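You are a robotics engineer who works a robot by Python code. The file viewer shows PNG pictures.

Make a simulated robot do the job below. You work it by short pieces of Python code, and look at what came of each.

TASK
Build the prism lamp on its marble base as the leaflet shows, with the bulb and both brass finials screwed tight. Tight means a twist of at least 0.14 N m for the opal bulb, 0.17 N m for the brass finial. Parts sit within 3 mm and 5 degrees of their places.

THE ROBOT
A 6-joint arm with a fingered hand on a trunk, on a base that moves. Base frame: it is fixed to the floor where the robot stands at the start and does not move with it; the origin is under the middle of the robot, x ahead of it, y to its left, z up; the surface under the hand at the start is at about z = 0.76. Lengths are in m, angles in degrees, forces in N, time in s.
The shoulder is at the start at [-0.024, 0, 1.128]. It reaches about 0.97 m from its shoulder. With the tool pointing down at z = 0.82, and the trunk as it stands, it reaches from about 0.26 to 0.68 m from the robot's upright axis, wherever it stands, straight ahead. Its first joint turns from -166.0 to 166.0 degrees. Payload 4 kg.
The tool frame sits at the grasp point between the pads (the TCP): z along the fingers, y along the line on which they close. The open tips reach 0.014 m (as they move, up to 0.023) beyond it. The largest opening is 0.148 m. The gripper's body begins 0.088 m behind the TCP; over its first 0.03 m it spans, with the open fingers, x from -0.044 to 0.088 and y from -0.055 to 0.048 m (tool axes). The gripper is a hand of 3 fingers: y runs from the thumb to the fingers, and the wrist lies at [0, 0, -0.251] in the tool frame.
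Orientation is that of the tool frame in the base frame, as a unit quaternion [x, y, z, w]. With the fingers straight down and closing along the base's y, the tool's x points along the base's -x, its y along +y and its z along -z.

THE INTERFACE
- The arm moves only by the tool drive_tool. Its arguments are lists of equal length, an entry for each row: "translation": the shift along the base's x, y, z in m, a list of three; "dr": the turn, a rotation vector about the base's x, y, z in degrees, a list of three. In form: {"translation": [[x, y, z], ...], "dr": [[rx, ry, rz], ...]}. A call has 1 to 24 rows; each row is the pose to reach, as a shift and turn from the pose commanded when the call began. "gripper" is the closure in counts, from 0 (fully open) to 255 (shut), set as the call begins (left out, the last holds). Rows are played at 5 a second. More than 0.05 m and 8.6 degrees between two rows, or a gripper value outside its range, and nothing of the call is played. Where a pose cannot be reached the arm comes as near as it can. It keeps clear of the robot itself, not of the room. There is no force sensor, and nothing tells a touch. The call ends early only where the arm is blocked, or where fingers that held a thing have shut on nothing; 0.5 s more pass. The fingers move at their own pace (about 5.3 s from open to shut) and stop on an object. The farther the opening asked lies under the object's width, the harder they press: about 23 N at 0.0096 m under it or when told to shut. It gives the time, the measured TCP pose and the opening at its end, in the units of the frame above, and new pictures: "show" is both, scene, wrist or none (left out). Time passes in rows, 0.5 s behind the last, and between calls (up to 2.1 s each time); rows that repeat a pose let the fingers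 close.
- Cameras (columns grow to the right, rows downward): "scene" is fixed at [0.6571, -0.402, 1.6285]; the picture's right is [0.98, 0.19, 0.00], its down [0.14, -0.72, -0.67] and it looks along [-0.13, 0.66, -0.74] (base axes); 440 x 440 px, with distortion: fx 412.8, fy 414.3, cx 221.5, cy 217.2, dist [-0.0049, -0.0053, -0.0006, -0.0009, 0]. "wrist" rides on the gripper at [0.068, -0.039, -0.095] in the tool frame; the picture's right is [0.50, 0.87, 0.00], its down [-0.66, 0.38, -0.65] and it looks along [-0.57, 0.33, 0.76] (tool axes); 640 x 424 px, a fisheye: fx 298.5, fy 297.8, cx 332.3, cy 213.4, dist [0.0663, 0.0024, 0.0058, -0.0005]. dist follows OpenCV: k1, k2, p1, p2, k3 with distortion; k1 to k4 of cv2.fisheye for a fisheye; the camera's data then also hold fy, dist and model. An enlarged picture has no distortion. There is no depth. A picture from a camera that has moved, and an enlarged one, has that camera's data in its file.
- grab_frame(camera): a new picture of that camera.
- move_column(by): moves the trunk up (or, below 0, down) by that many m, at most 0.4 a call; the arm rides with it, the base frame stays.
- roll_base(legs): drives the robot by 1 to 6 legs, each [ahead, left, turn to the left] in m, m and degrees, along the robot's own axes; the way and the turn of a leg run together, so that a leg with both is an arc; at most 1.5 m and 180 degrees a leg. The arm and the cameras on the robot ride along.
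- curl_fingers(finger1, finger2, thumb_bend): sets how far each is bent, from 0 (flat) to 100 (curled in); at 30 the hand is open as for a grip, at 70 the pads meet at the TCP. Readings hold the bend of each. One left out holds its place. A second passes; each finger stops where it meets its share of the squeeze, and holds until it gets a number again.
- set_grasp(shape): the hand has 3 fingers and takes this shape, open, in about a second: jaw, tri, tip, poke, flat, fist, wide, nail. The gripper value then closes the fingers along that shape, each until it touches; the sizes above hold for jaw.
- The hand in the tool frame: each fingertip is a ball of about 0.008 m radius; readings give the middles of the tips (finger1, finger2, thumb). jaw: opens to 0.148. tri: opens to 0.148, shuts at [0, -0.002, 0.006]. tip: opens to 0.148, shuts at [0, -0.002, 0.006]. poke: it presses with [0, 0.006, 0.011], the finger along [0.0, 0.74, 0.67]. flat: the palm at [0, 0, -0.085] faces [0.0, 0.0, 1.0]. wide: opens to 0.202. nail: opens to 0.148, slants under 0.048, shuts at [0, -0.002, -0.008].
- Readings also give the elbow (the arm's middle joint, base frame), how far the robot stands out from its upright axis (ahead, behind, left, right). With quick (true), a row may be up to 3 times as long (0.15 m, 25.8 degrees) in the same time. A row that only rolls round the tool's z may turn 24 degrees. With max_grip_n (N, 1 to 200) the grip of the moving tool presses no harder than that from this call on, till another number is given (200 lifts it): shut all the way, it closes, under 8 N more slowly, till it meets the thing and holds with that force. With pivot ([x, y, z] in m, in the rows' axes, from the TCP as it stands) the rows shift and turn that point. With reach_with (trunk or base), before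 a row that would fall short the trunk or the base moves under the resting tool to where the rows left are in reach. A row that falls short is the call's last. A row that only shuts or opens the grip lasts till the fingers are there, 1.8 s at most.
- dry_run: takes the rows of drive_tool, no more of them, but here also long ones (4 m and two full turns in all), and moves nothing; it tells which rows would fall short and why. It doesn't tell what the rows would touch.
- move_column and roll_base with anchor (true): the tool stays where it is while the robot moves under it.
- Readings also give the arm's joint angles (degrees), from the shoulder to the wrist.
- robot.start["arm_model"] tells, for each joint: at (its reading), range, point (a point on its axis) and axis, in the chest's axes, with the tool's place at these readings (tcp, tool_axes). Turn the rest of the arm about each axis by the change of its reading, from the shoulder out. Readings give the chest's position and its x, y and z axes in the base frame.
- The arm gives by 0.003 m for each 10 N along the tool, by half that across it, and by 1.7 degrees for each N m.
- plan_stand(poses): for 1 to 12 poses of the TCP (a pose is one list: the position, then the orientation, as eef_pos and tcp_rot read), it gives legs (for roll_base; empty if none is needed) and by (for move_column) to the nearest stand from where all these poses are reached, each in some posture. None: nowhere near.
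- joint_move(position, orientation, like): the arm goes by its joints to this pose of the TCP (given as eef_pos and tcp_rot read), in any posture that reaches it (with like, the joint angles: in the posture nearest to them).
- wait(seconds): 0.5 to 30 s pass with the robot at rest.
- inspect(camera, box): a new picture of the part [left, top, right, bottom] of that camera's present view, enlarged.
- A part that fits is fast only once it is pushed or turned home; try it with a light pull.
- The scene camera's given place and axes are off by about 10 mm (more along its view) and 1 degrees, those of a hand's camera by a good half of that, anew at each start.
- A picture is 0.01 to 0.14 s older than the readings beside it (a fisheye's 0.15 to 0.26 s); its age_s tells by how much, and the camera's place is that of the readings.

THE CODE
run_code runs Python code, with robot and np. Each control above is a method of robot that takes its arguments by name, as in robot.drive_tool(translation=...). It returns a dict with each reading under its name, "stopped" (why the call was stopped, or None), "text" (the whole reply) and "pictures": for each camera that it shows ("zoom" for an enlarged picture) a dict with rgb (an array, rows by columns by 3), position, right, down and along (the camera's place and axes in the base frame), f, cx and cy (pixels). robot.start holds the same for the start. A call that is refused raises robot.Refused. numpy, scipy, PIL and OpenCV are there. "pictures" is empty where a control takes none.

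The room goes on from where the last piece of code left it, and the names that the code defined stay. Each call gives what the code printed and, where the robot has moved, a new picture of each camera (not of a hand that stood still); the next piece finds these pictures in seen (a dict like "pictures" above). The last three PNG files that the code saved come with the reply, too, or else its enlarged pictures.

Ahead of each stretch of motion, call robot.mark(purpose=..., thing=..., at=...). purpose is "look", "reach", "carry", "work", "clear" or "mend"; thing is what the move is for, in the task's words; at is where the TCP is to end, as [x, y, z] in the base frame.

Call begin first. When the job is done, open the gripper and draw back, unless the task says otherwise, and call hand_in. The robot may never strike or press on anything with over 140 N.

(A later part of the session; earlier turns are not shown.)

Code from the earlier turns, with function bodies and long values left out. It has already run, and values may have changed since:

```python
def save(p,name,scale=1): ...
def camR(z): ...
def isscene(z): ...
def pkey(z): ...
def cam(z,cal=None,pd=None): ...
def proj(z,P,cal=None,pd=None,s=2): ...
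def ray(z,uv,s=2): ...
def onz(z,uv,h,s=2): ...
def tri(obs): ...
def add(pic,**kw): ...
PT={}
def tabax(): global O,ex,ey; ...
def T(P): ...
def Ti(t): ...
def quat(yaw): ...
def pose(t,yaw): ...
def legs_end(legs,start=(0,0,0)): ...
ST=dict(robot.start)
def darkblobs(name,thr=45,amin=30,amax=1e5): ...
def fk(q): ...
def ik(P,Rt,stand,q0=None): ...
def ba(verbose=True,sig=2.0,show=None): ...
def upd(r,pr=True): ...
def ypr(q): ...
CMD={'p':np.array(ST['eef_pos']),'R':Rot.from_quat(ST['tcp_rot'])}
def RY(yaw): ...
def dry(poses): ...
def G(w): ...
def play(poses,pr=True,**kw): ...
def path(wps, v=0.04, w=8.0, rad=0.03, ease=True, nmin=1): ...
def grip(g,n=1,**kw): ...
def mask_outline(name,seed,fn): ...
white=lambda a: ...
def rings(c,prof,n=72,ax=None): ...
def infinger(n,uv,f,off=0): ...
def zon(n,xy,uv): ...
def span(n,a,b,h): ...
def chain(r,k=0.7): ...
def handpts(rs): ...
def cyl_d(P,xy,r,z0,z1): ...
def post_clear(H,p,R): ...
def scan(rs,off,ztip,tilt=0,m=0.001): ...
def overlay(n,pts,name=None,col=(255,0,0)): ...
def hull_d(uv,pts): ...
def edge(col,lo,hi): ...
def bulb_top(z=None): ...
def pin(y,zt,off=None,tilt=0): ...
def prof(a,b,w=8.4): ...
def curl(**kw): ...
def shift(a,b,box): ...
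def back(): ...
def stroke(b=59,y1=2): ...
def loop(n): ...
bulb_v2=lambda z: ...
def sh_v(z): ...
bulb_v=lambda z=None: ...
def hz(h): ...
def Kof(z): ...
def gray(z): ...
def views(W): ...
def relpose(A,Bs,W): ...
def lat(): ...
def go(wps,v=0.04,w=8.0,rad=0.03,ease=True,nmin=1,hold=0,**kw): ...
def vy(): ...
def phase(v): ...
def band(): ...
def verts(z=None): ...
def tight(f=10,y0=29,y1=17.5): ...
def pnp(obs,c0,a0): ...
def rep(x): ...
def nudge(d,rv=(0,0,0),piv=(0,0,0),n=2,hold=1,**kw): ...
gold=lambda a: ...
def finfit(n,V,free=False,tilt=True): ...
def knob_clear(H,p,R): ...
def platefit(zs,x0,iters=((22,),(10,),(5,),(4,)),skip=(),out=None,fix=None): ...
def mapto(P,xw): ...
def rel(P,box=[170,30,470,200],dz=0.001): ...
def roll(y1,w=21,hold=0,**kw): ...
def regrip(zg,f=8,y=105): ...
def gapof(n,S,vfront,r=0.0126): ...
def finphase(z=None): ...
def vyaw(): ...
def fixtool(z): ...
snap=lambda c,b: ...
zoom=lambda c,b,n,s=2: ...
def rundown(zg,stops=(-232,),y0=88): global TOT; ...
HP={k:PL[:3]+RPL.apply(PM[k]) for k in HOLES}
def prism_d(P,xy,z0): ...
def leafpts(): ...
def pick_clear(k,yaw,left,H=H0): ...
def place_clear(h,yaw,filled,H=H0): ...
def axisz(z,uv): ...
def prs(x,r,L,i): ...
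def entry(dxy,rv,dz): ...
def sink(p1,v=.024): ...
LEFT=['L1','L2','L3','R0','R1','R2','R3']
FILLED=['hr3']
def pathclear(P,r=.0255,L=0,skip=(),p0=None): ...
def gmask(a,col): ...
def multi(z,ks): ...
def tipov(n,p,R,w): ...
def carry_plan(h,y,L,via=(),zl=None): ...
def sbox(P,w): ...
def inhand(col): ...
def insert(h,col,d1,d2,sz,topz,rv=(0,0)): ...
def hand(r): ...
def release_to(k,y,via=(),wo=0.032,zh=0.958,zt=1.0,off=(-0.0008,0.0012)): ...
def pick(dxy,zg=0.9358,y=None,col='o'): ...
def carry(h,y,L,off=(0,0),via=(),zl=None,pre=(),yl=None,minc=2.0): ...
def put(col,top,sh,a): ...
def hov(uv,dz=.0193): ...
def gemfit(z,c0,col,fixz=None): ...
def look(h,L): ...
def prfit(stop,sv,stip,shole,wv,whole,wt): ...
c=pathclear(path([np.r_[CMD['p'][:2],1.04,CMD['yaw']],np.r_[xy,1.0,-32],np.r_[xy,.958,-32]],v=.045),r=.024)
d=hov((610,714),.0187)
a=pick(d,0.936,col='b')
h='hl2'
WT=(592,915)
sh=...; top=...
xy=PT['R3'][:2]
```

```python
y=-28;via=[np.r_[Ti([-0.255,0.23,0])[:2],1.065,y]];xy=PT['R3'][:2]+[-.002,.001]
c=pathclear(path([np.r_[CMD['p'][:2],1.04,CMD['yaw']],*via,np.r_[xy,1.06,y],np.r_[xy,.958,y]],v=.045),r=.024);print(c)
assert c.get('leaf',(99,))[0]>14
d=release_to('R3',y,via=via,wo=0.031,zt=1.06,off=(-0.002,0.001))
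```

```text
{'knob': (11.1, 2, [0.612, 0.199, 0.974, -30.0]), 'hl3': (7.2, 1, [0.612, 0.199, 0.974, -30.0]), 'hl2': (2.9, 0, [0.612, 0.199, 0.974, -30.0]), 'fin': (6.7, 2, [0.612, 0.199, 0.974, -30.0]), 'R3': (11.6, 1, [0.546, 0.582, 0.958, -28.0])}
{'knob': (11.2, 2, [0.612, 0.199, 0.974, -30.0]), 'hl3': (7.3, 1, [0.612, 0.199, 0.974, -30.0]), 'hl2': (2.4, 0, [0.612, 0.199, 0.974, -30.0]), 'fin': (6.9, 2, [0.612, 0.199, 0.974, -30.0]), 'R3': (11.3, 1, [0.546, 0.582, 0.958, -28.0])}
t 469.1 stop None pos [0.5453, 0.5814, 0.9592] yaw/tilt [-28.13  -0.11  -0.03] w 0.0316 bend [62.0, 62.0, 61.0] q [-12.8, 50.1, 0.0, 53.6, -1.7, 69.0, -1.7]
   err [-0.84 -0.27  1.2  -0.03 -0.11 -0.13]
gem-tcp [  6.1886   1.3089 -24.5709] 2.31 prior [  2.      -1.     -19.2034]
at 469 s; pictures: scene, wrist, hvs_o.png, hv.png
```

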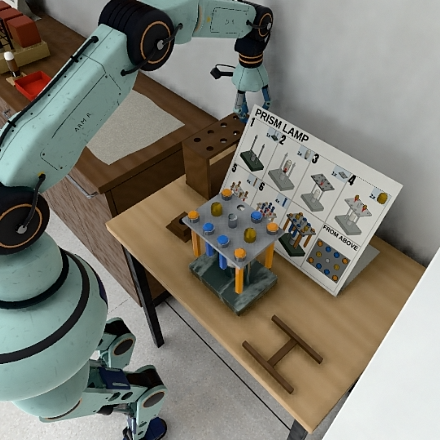

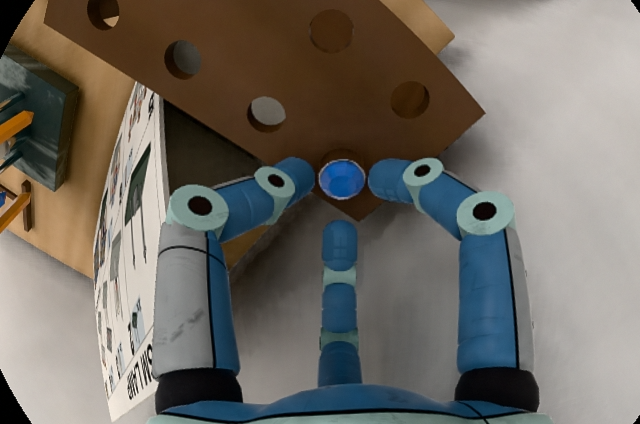

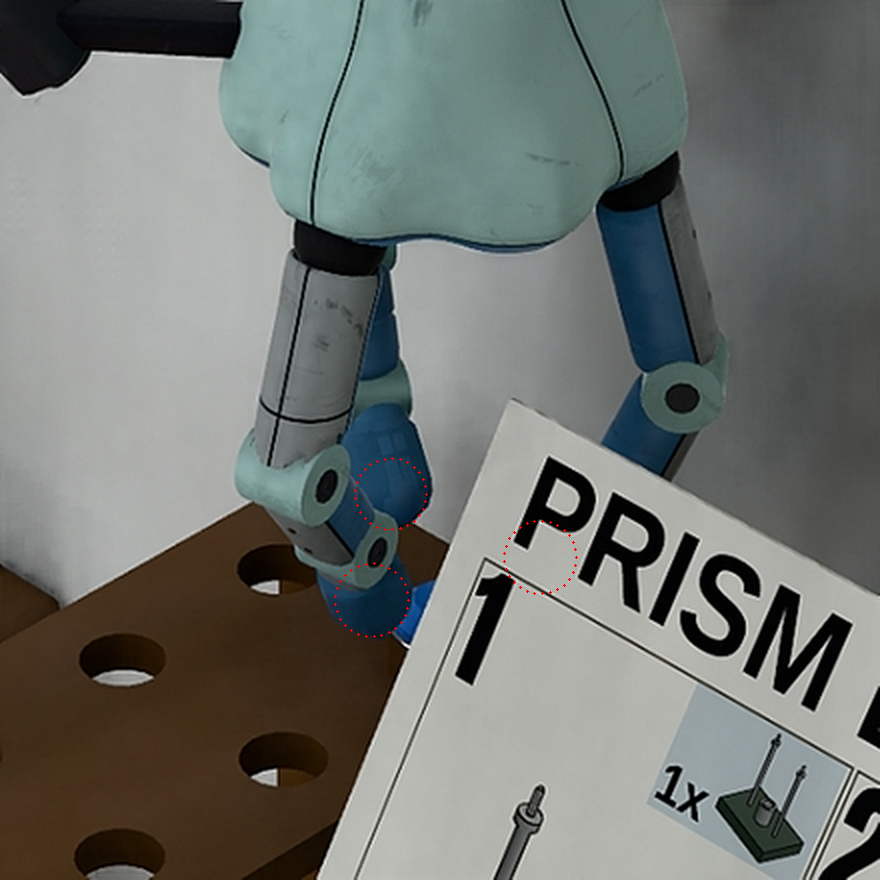

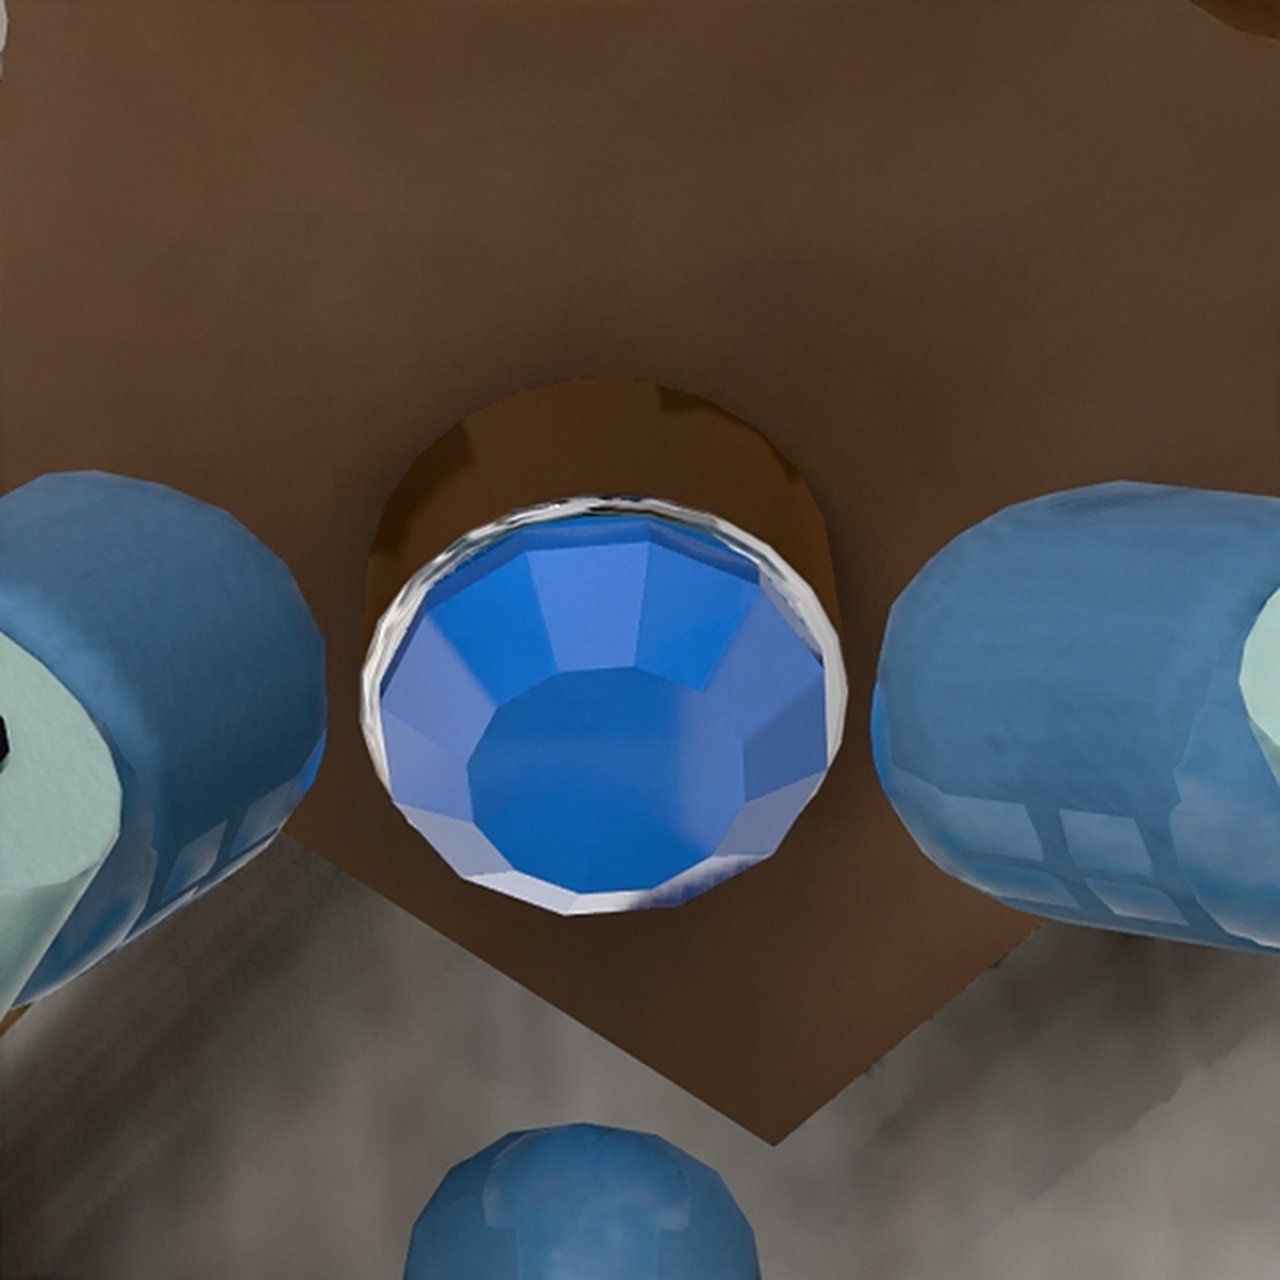

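```python
d=hov((606,780),.0183)
a=pick(d,0.936,col='b')
assert -5.8<a[2]<-1.8 and 0.017<ST['width']<0.0245
h='hl1';LEFT.remove('R3');carry(h,-37,.105,off=(0,0),minc=6,zl=1.085,via=[np.r_[Ti([-0.252,0.225,0])[:2],1.10,-30]])
```

```text
gem-tcp [  2.7699   1.0647 -18.3   ]
t 470.3 stop None pos [0.5486, 0.581, 0.9368] yaw/tilt [-28.13  -0.11  -0.03] w 0.0316 bend [62.0, 62.0, 61.0] q [-12.4, 52.0, 0.0, 53.5, -1.7, 67.2, -2.0]
   err [-0.31 -1.74  0.8  -0.03 -0.11 -0.13]
t 471.5 stop None pos [0.5486, 0.581, 0.9369] yaw/tilt [-28.13  -0.11  -0.03] w 0.0219 bend [65.0, 66.0, 64.0] q [-12.4, 51.9, 0.0, 53.5, -1.7, 67.2, -2.0]
   err [-0.31 -1.74  0.9  -0.03 -0.11 -0.13]
[[0.0146, 0.0085, 0.006], [-0.0153, 0.0077, 0.0057], [-0.0002, -0.0176, 0.0057]]
in hand [-0.1028 -0.1584 -1.0899]
Traceback (most recent call last):
  File "code151", line 3, in <module>
    assert -5.8<a[2]<-1.8 and 0.017<ST['width']<0.0245
           ^^^^^^^^^^^^^^^^^^^^^^^^^^^^^^^^^^^^^^^^^^^
AssertionError
at 472 s; pictures: scene, wrist, pks.png, pk.png
```

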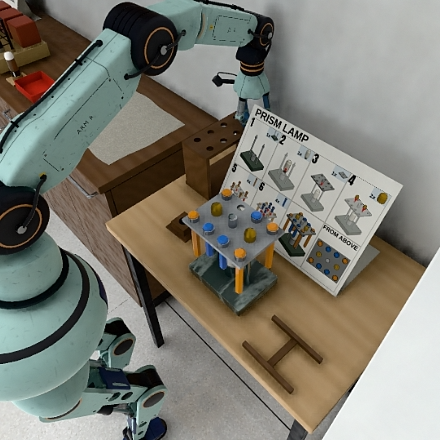

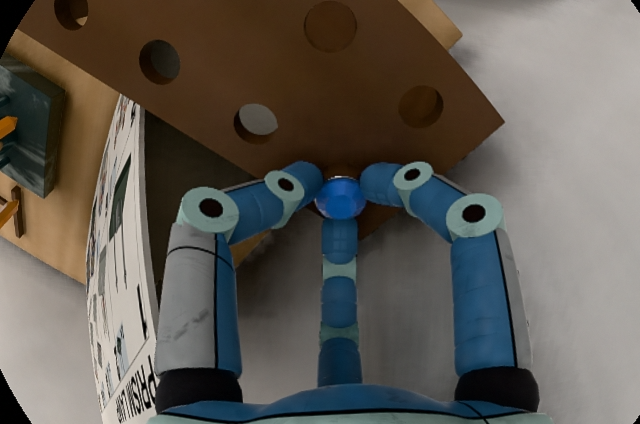

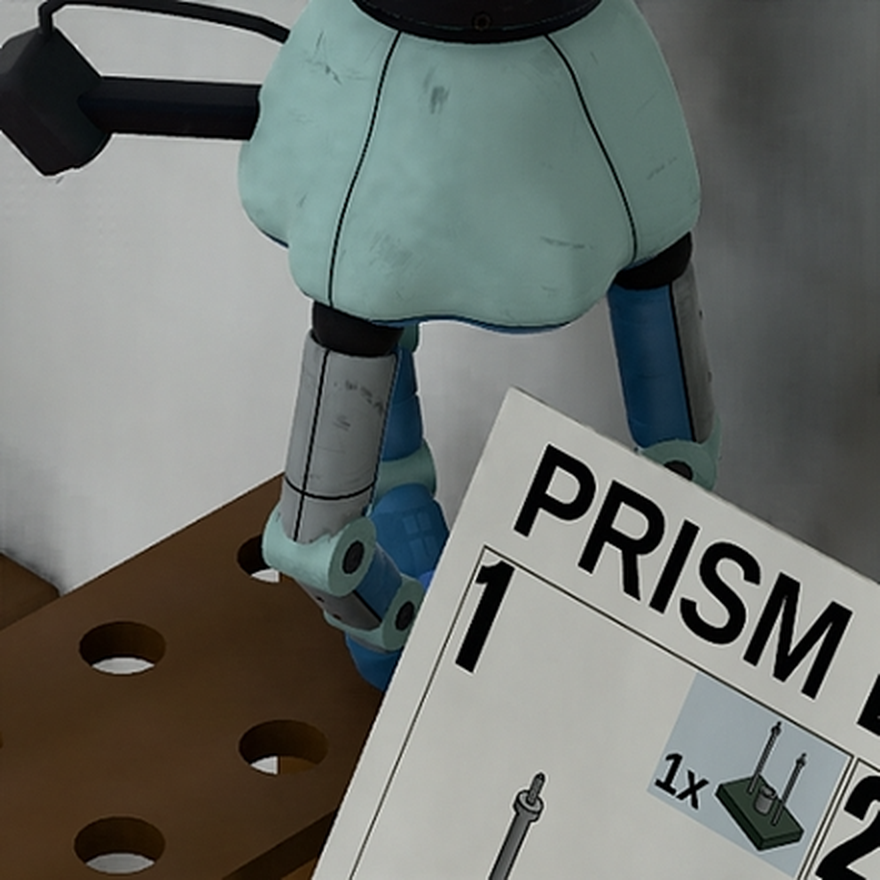

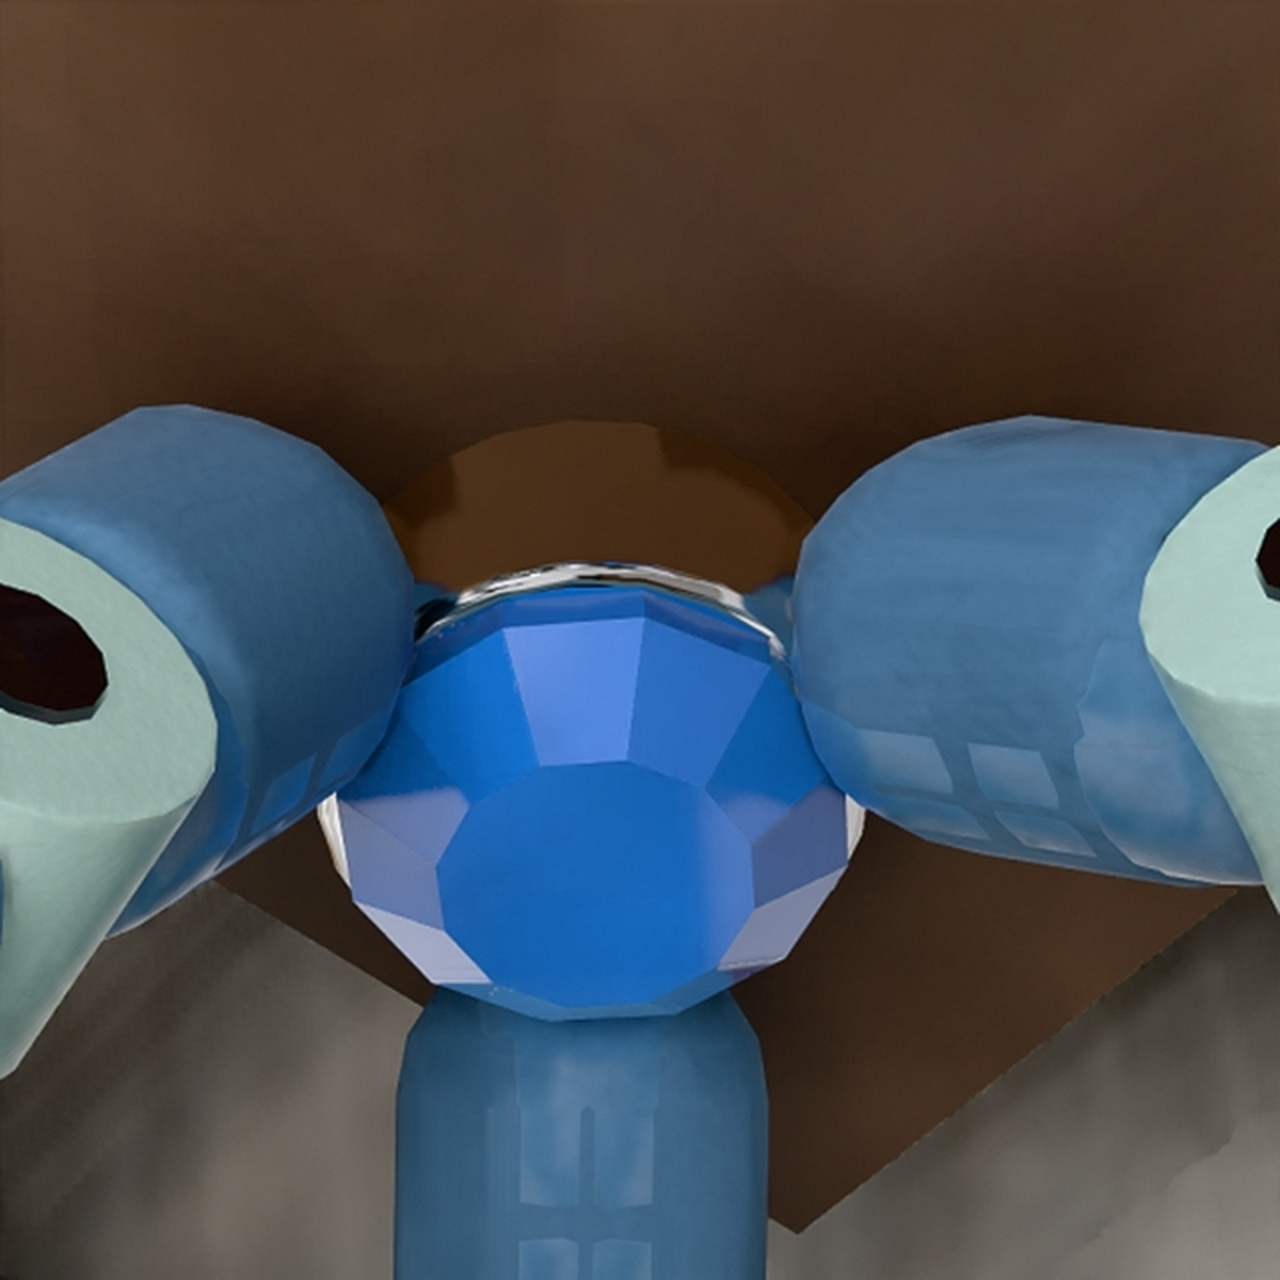

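```python
h='hl1';LEFT.remove('R3');xy=CMD['p'][:2]+[-.0008,0]
wps=carry_plan(h,-37,.106,[np.r_[Ti([-0.252,0.225,0])[:2],1.10,-30]],1.085);wps[0][:2]=xy
P=path(wps,v=.036,rad=.03);c=pathclear(P,r=.0185,L=.106);print(len(P),c);assert all(v[0]>6 for v in c.values())
assert dry([(p[:3],RY(p[3])) for p in P[:24]]).startswith('every row')
robot.mark(purpose='carry',thing='blue prism',at=[*wps[-1][:2],0.974])
go(wps,v=.036,rad=.03,hold=2);zoom('wrist',[285,125,405,245],'pk');look(h,.106);print(inhand('b'))
```

```text
17 {'leaf': (10.6, 3, [0.549, 0.583, 0.936, -28.0])}
t 475.3 stop None pos [0.5738, 0.2259, 1.0739] yaw/tilt [-36.83  -0.11  -0.04] w 0.0219 bend [65.0, 66.0, 64.0] q [17.1, 6.1, 0.0, 110.1, 2.7, 56.6, -24.6]
   err [ 0.06 -0.06  1.1  -0.04 -0.11  0.17]
[-0.1074 -0.1656 -1.637 ]
at 475 s; pictures: scene, wrist, pk.png, lw.png, ls.png
```

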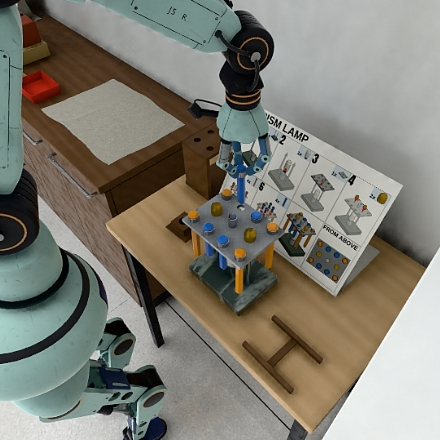

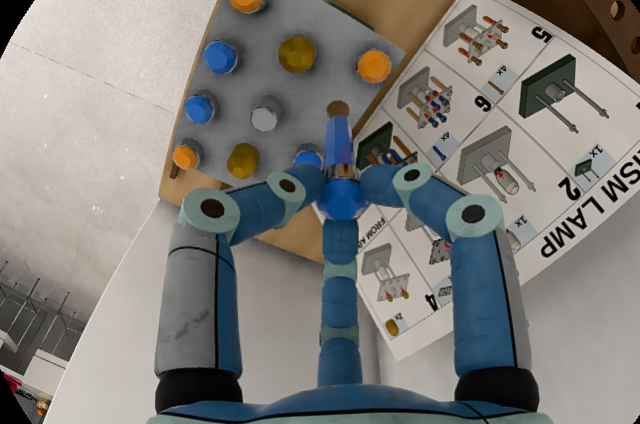

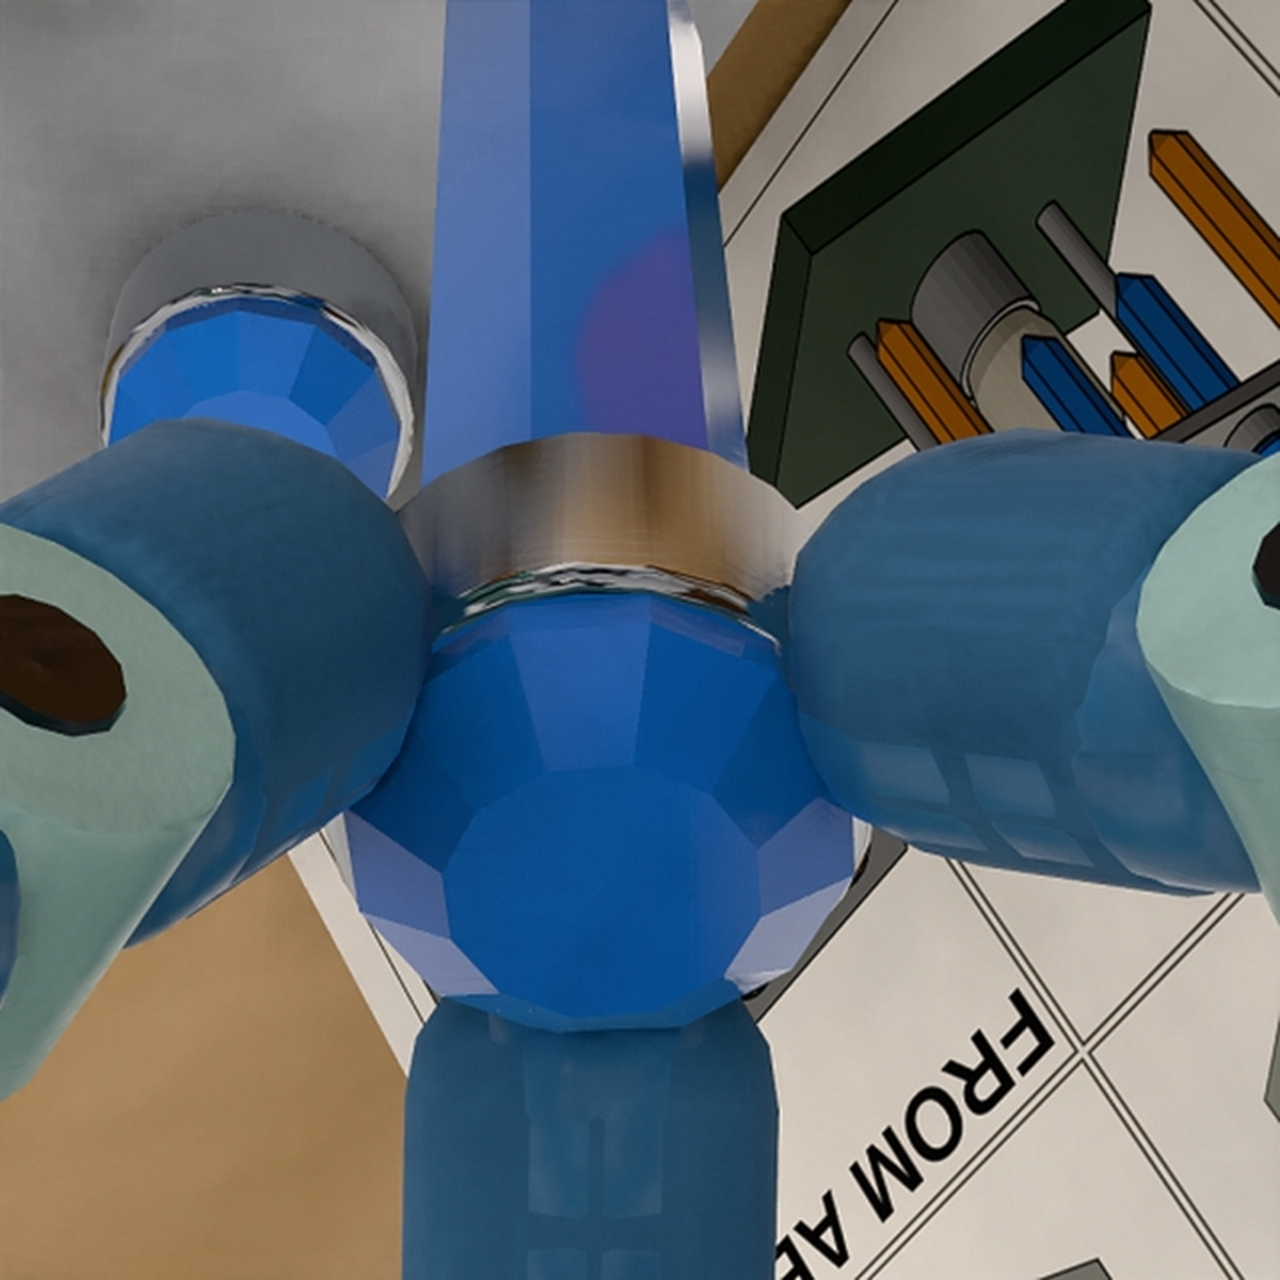

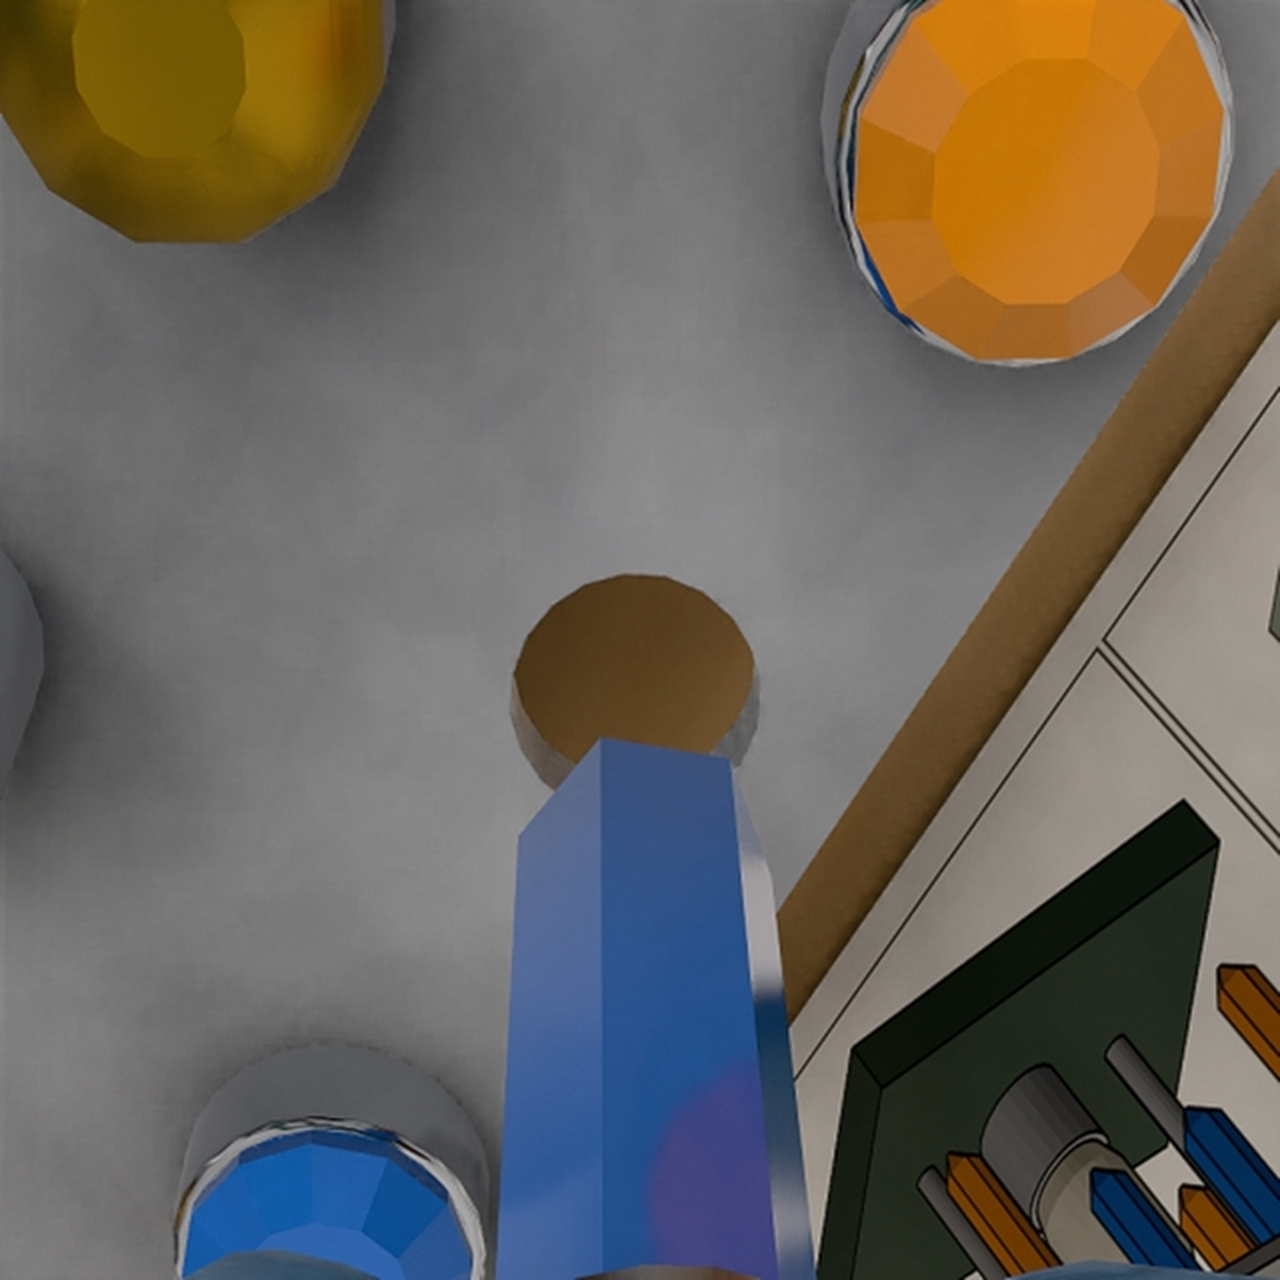

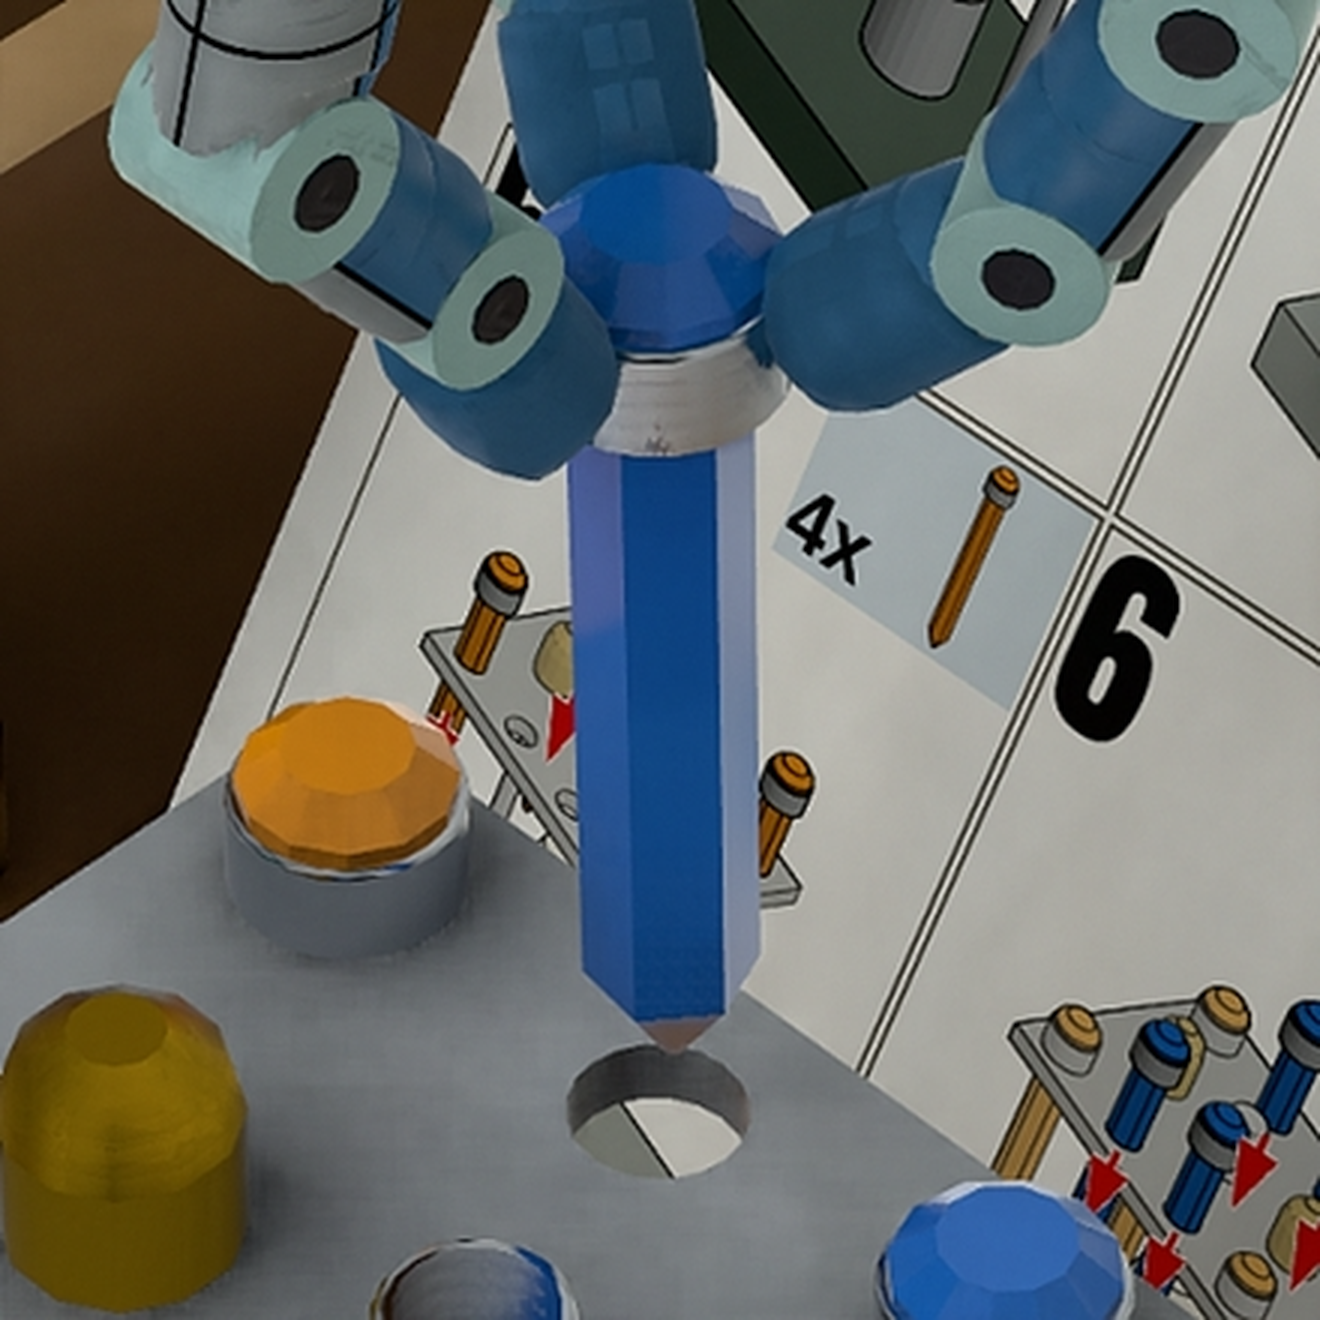

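```python
WT=(603,893);a=np.array([0,0,-3.0])
top,sh=prfit((656,214),[(583,971),(635,1020),(724,1015),(760,956)],(674,1054),(659,1111),[(519,835),(602,738),(731,759),(771,875)],(635,574),WT)
put('b',top,sh,a)
```

```text
ds [3.5418 2.0326] dw [ 0.2136 -2.0468 -2.3   ] L 0.09592323221572532 res [ 1.6 -0.6  4.6 -5.4  2.6 -1.5  4.1 -2.2  7.5 -1.8 -2.  -3.  -5.9 -9.2 -2.8 -9.1 -2.4 -4.8 -4.8 -0.7 -0.2  6.  -2. ]
top [ -2.5917  -0.0134 117.8771] shoulder [ 1.3933 -0.1535 22.0367] cmd [ -1.4  -1.2 114. ]
t 476.7 stop None pos [0.5757, 0.2251, 1.0421] yaw/tilt [-36.87   2.03   0.07] w 0.0215 bend [65.0, 66.0, 64.0] q [17.7, 10.0, 0.0, 110.8, 4.2, 53.8, -26.4]
   err [-0.63 -0.87  0.34 -0.01 -0.35  0.13]
in hand [-0.1074 -0.1656 -1.637 ] [-0.1109 -0.1709 -2.0451]
t 478.2 stop None pos [0.5759, 0.2239, 0.9752] yaw/tilt [-36.98   2.28   0.04] w 0.0215 bend [65.0, 66.0, 64.0] q [17.5, 16.4, 0.0, 114.4, 5.1, 44.4, -27.3]
   err [-0.43 -2.07  0.9  -0.04 -0.1   0.02]
at 478 s; pictures: scene, wrist, sa.png, ss.png
```

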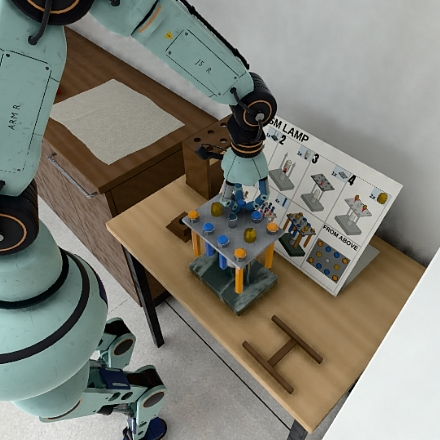

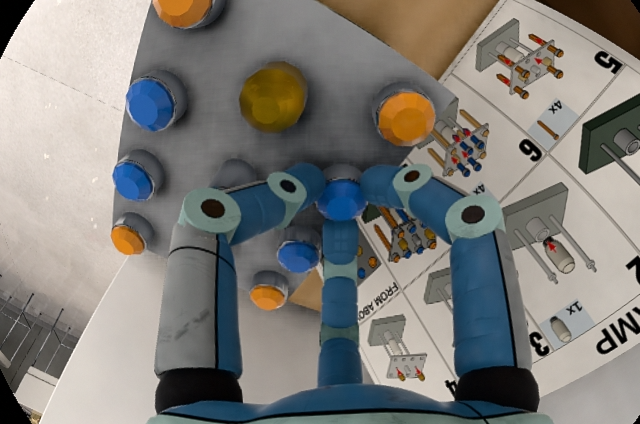

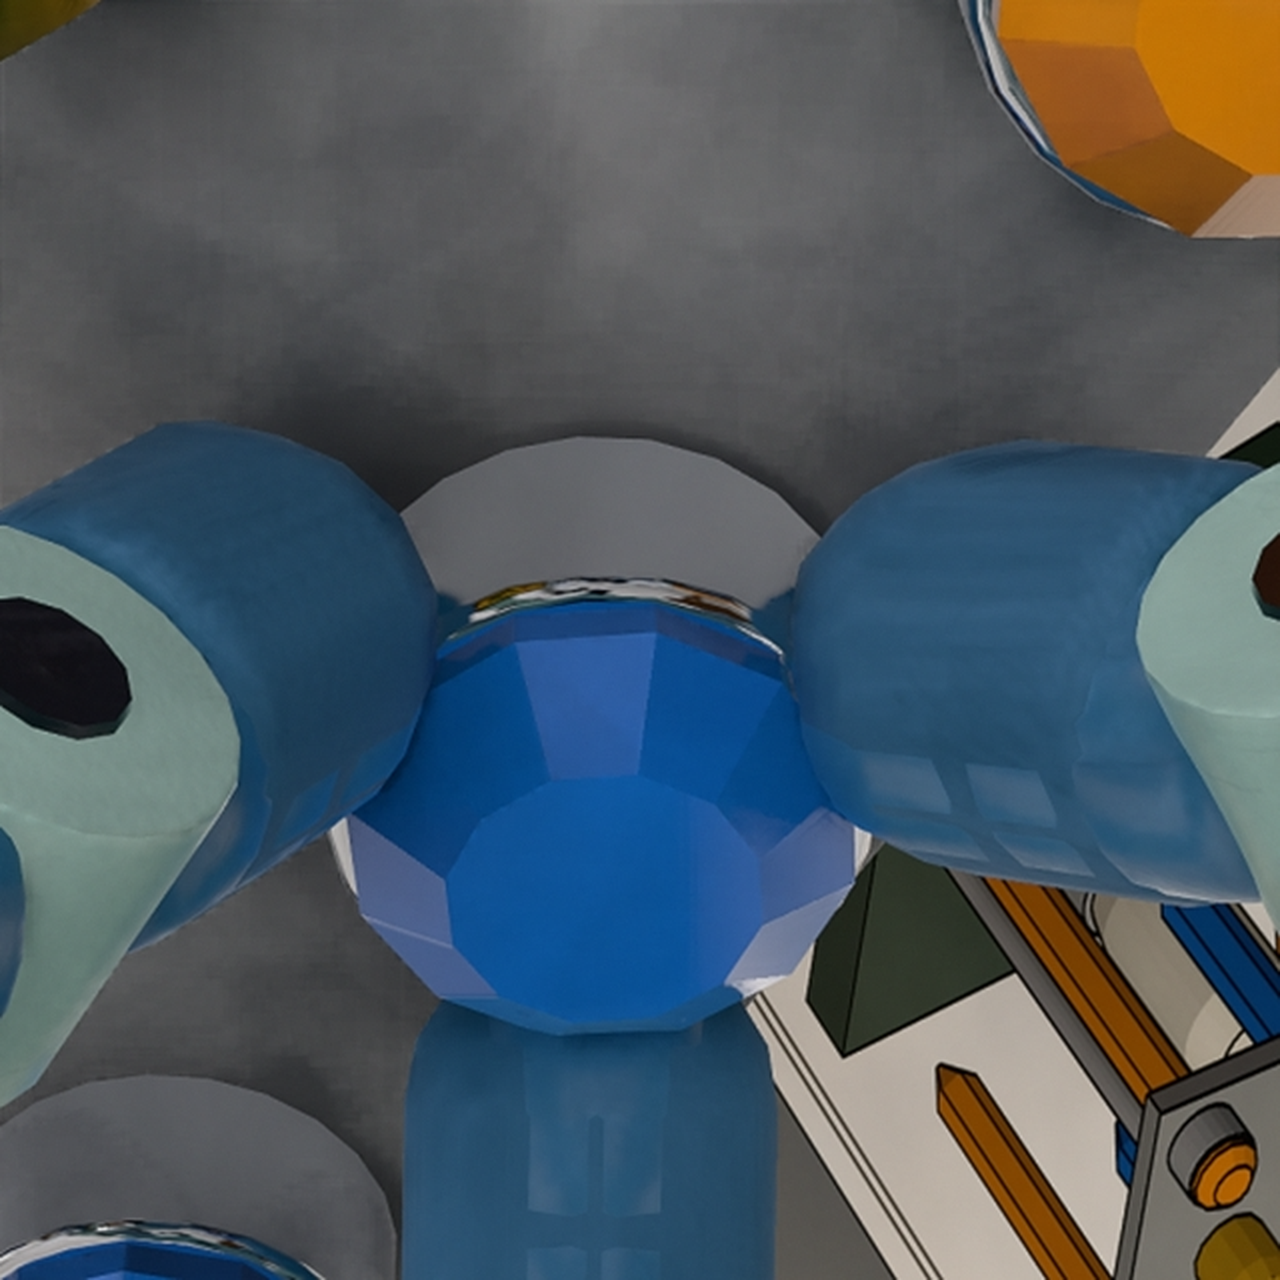

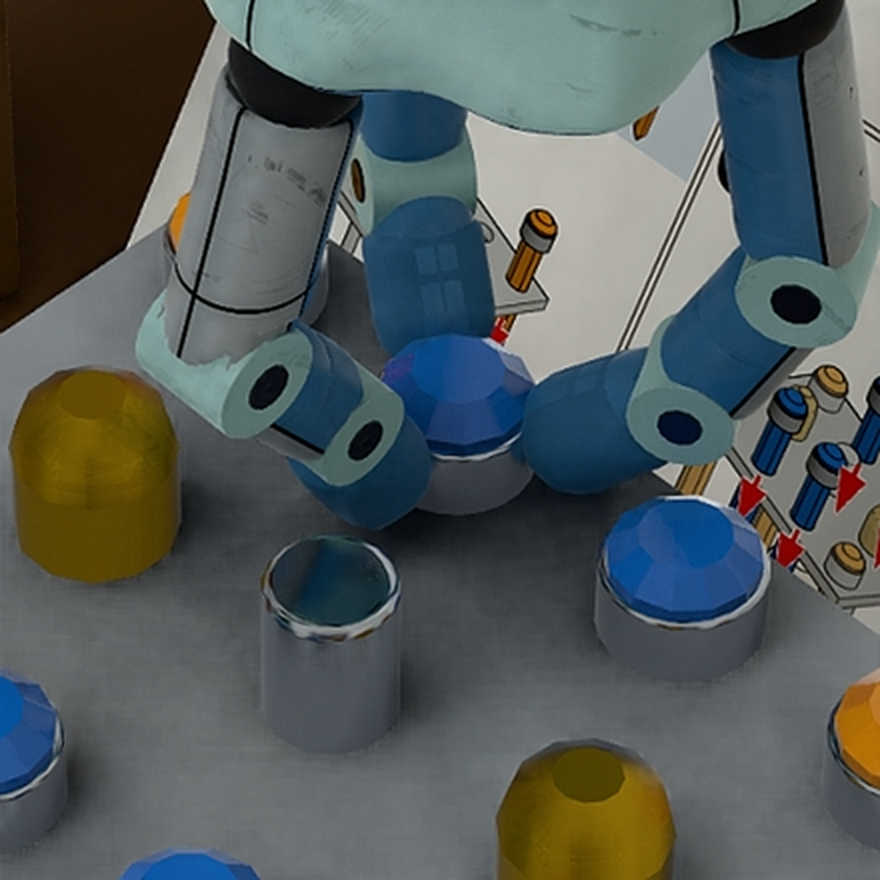

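```python
FILLED.append('hl1')
robot.mark(purpose='clear',thing='prism lamp',at=[0.565,0.22,1.16])
grip(G(0.031),pr=False)
go([np.r_[CMD['p'][:2],1.03,-37]],v=.03,pr=False)
go([np.r_[0.565,0.22,1.16,-37]],v=.02,hold=2,gripper=G(0.085))
z1=zoom('wrist',[130,0,430,230],'fw')
z2=zoom('scene',[178,178,288,288],'fs1',3)
z3=zoom('scene',[160,175,310,325],'fs2',3)
```

```text
t 482.7 stop None pos [0.5656, 0.2194, 1.1606] yaw/tilt [-36.98  -0.07   0.22] w 0.0844 bend [47.0, 47.0, 47.0] q [17.8, 0.1, 0.0, 102.9, 2.5, 69.8, -24.6]
   err [ 0.6  -0.6   0.6   0.22 -0.07  0.02]
at 483 s; pictures: scene, wrist, fw.png, fs1.png, fs2.png
```

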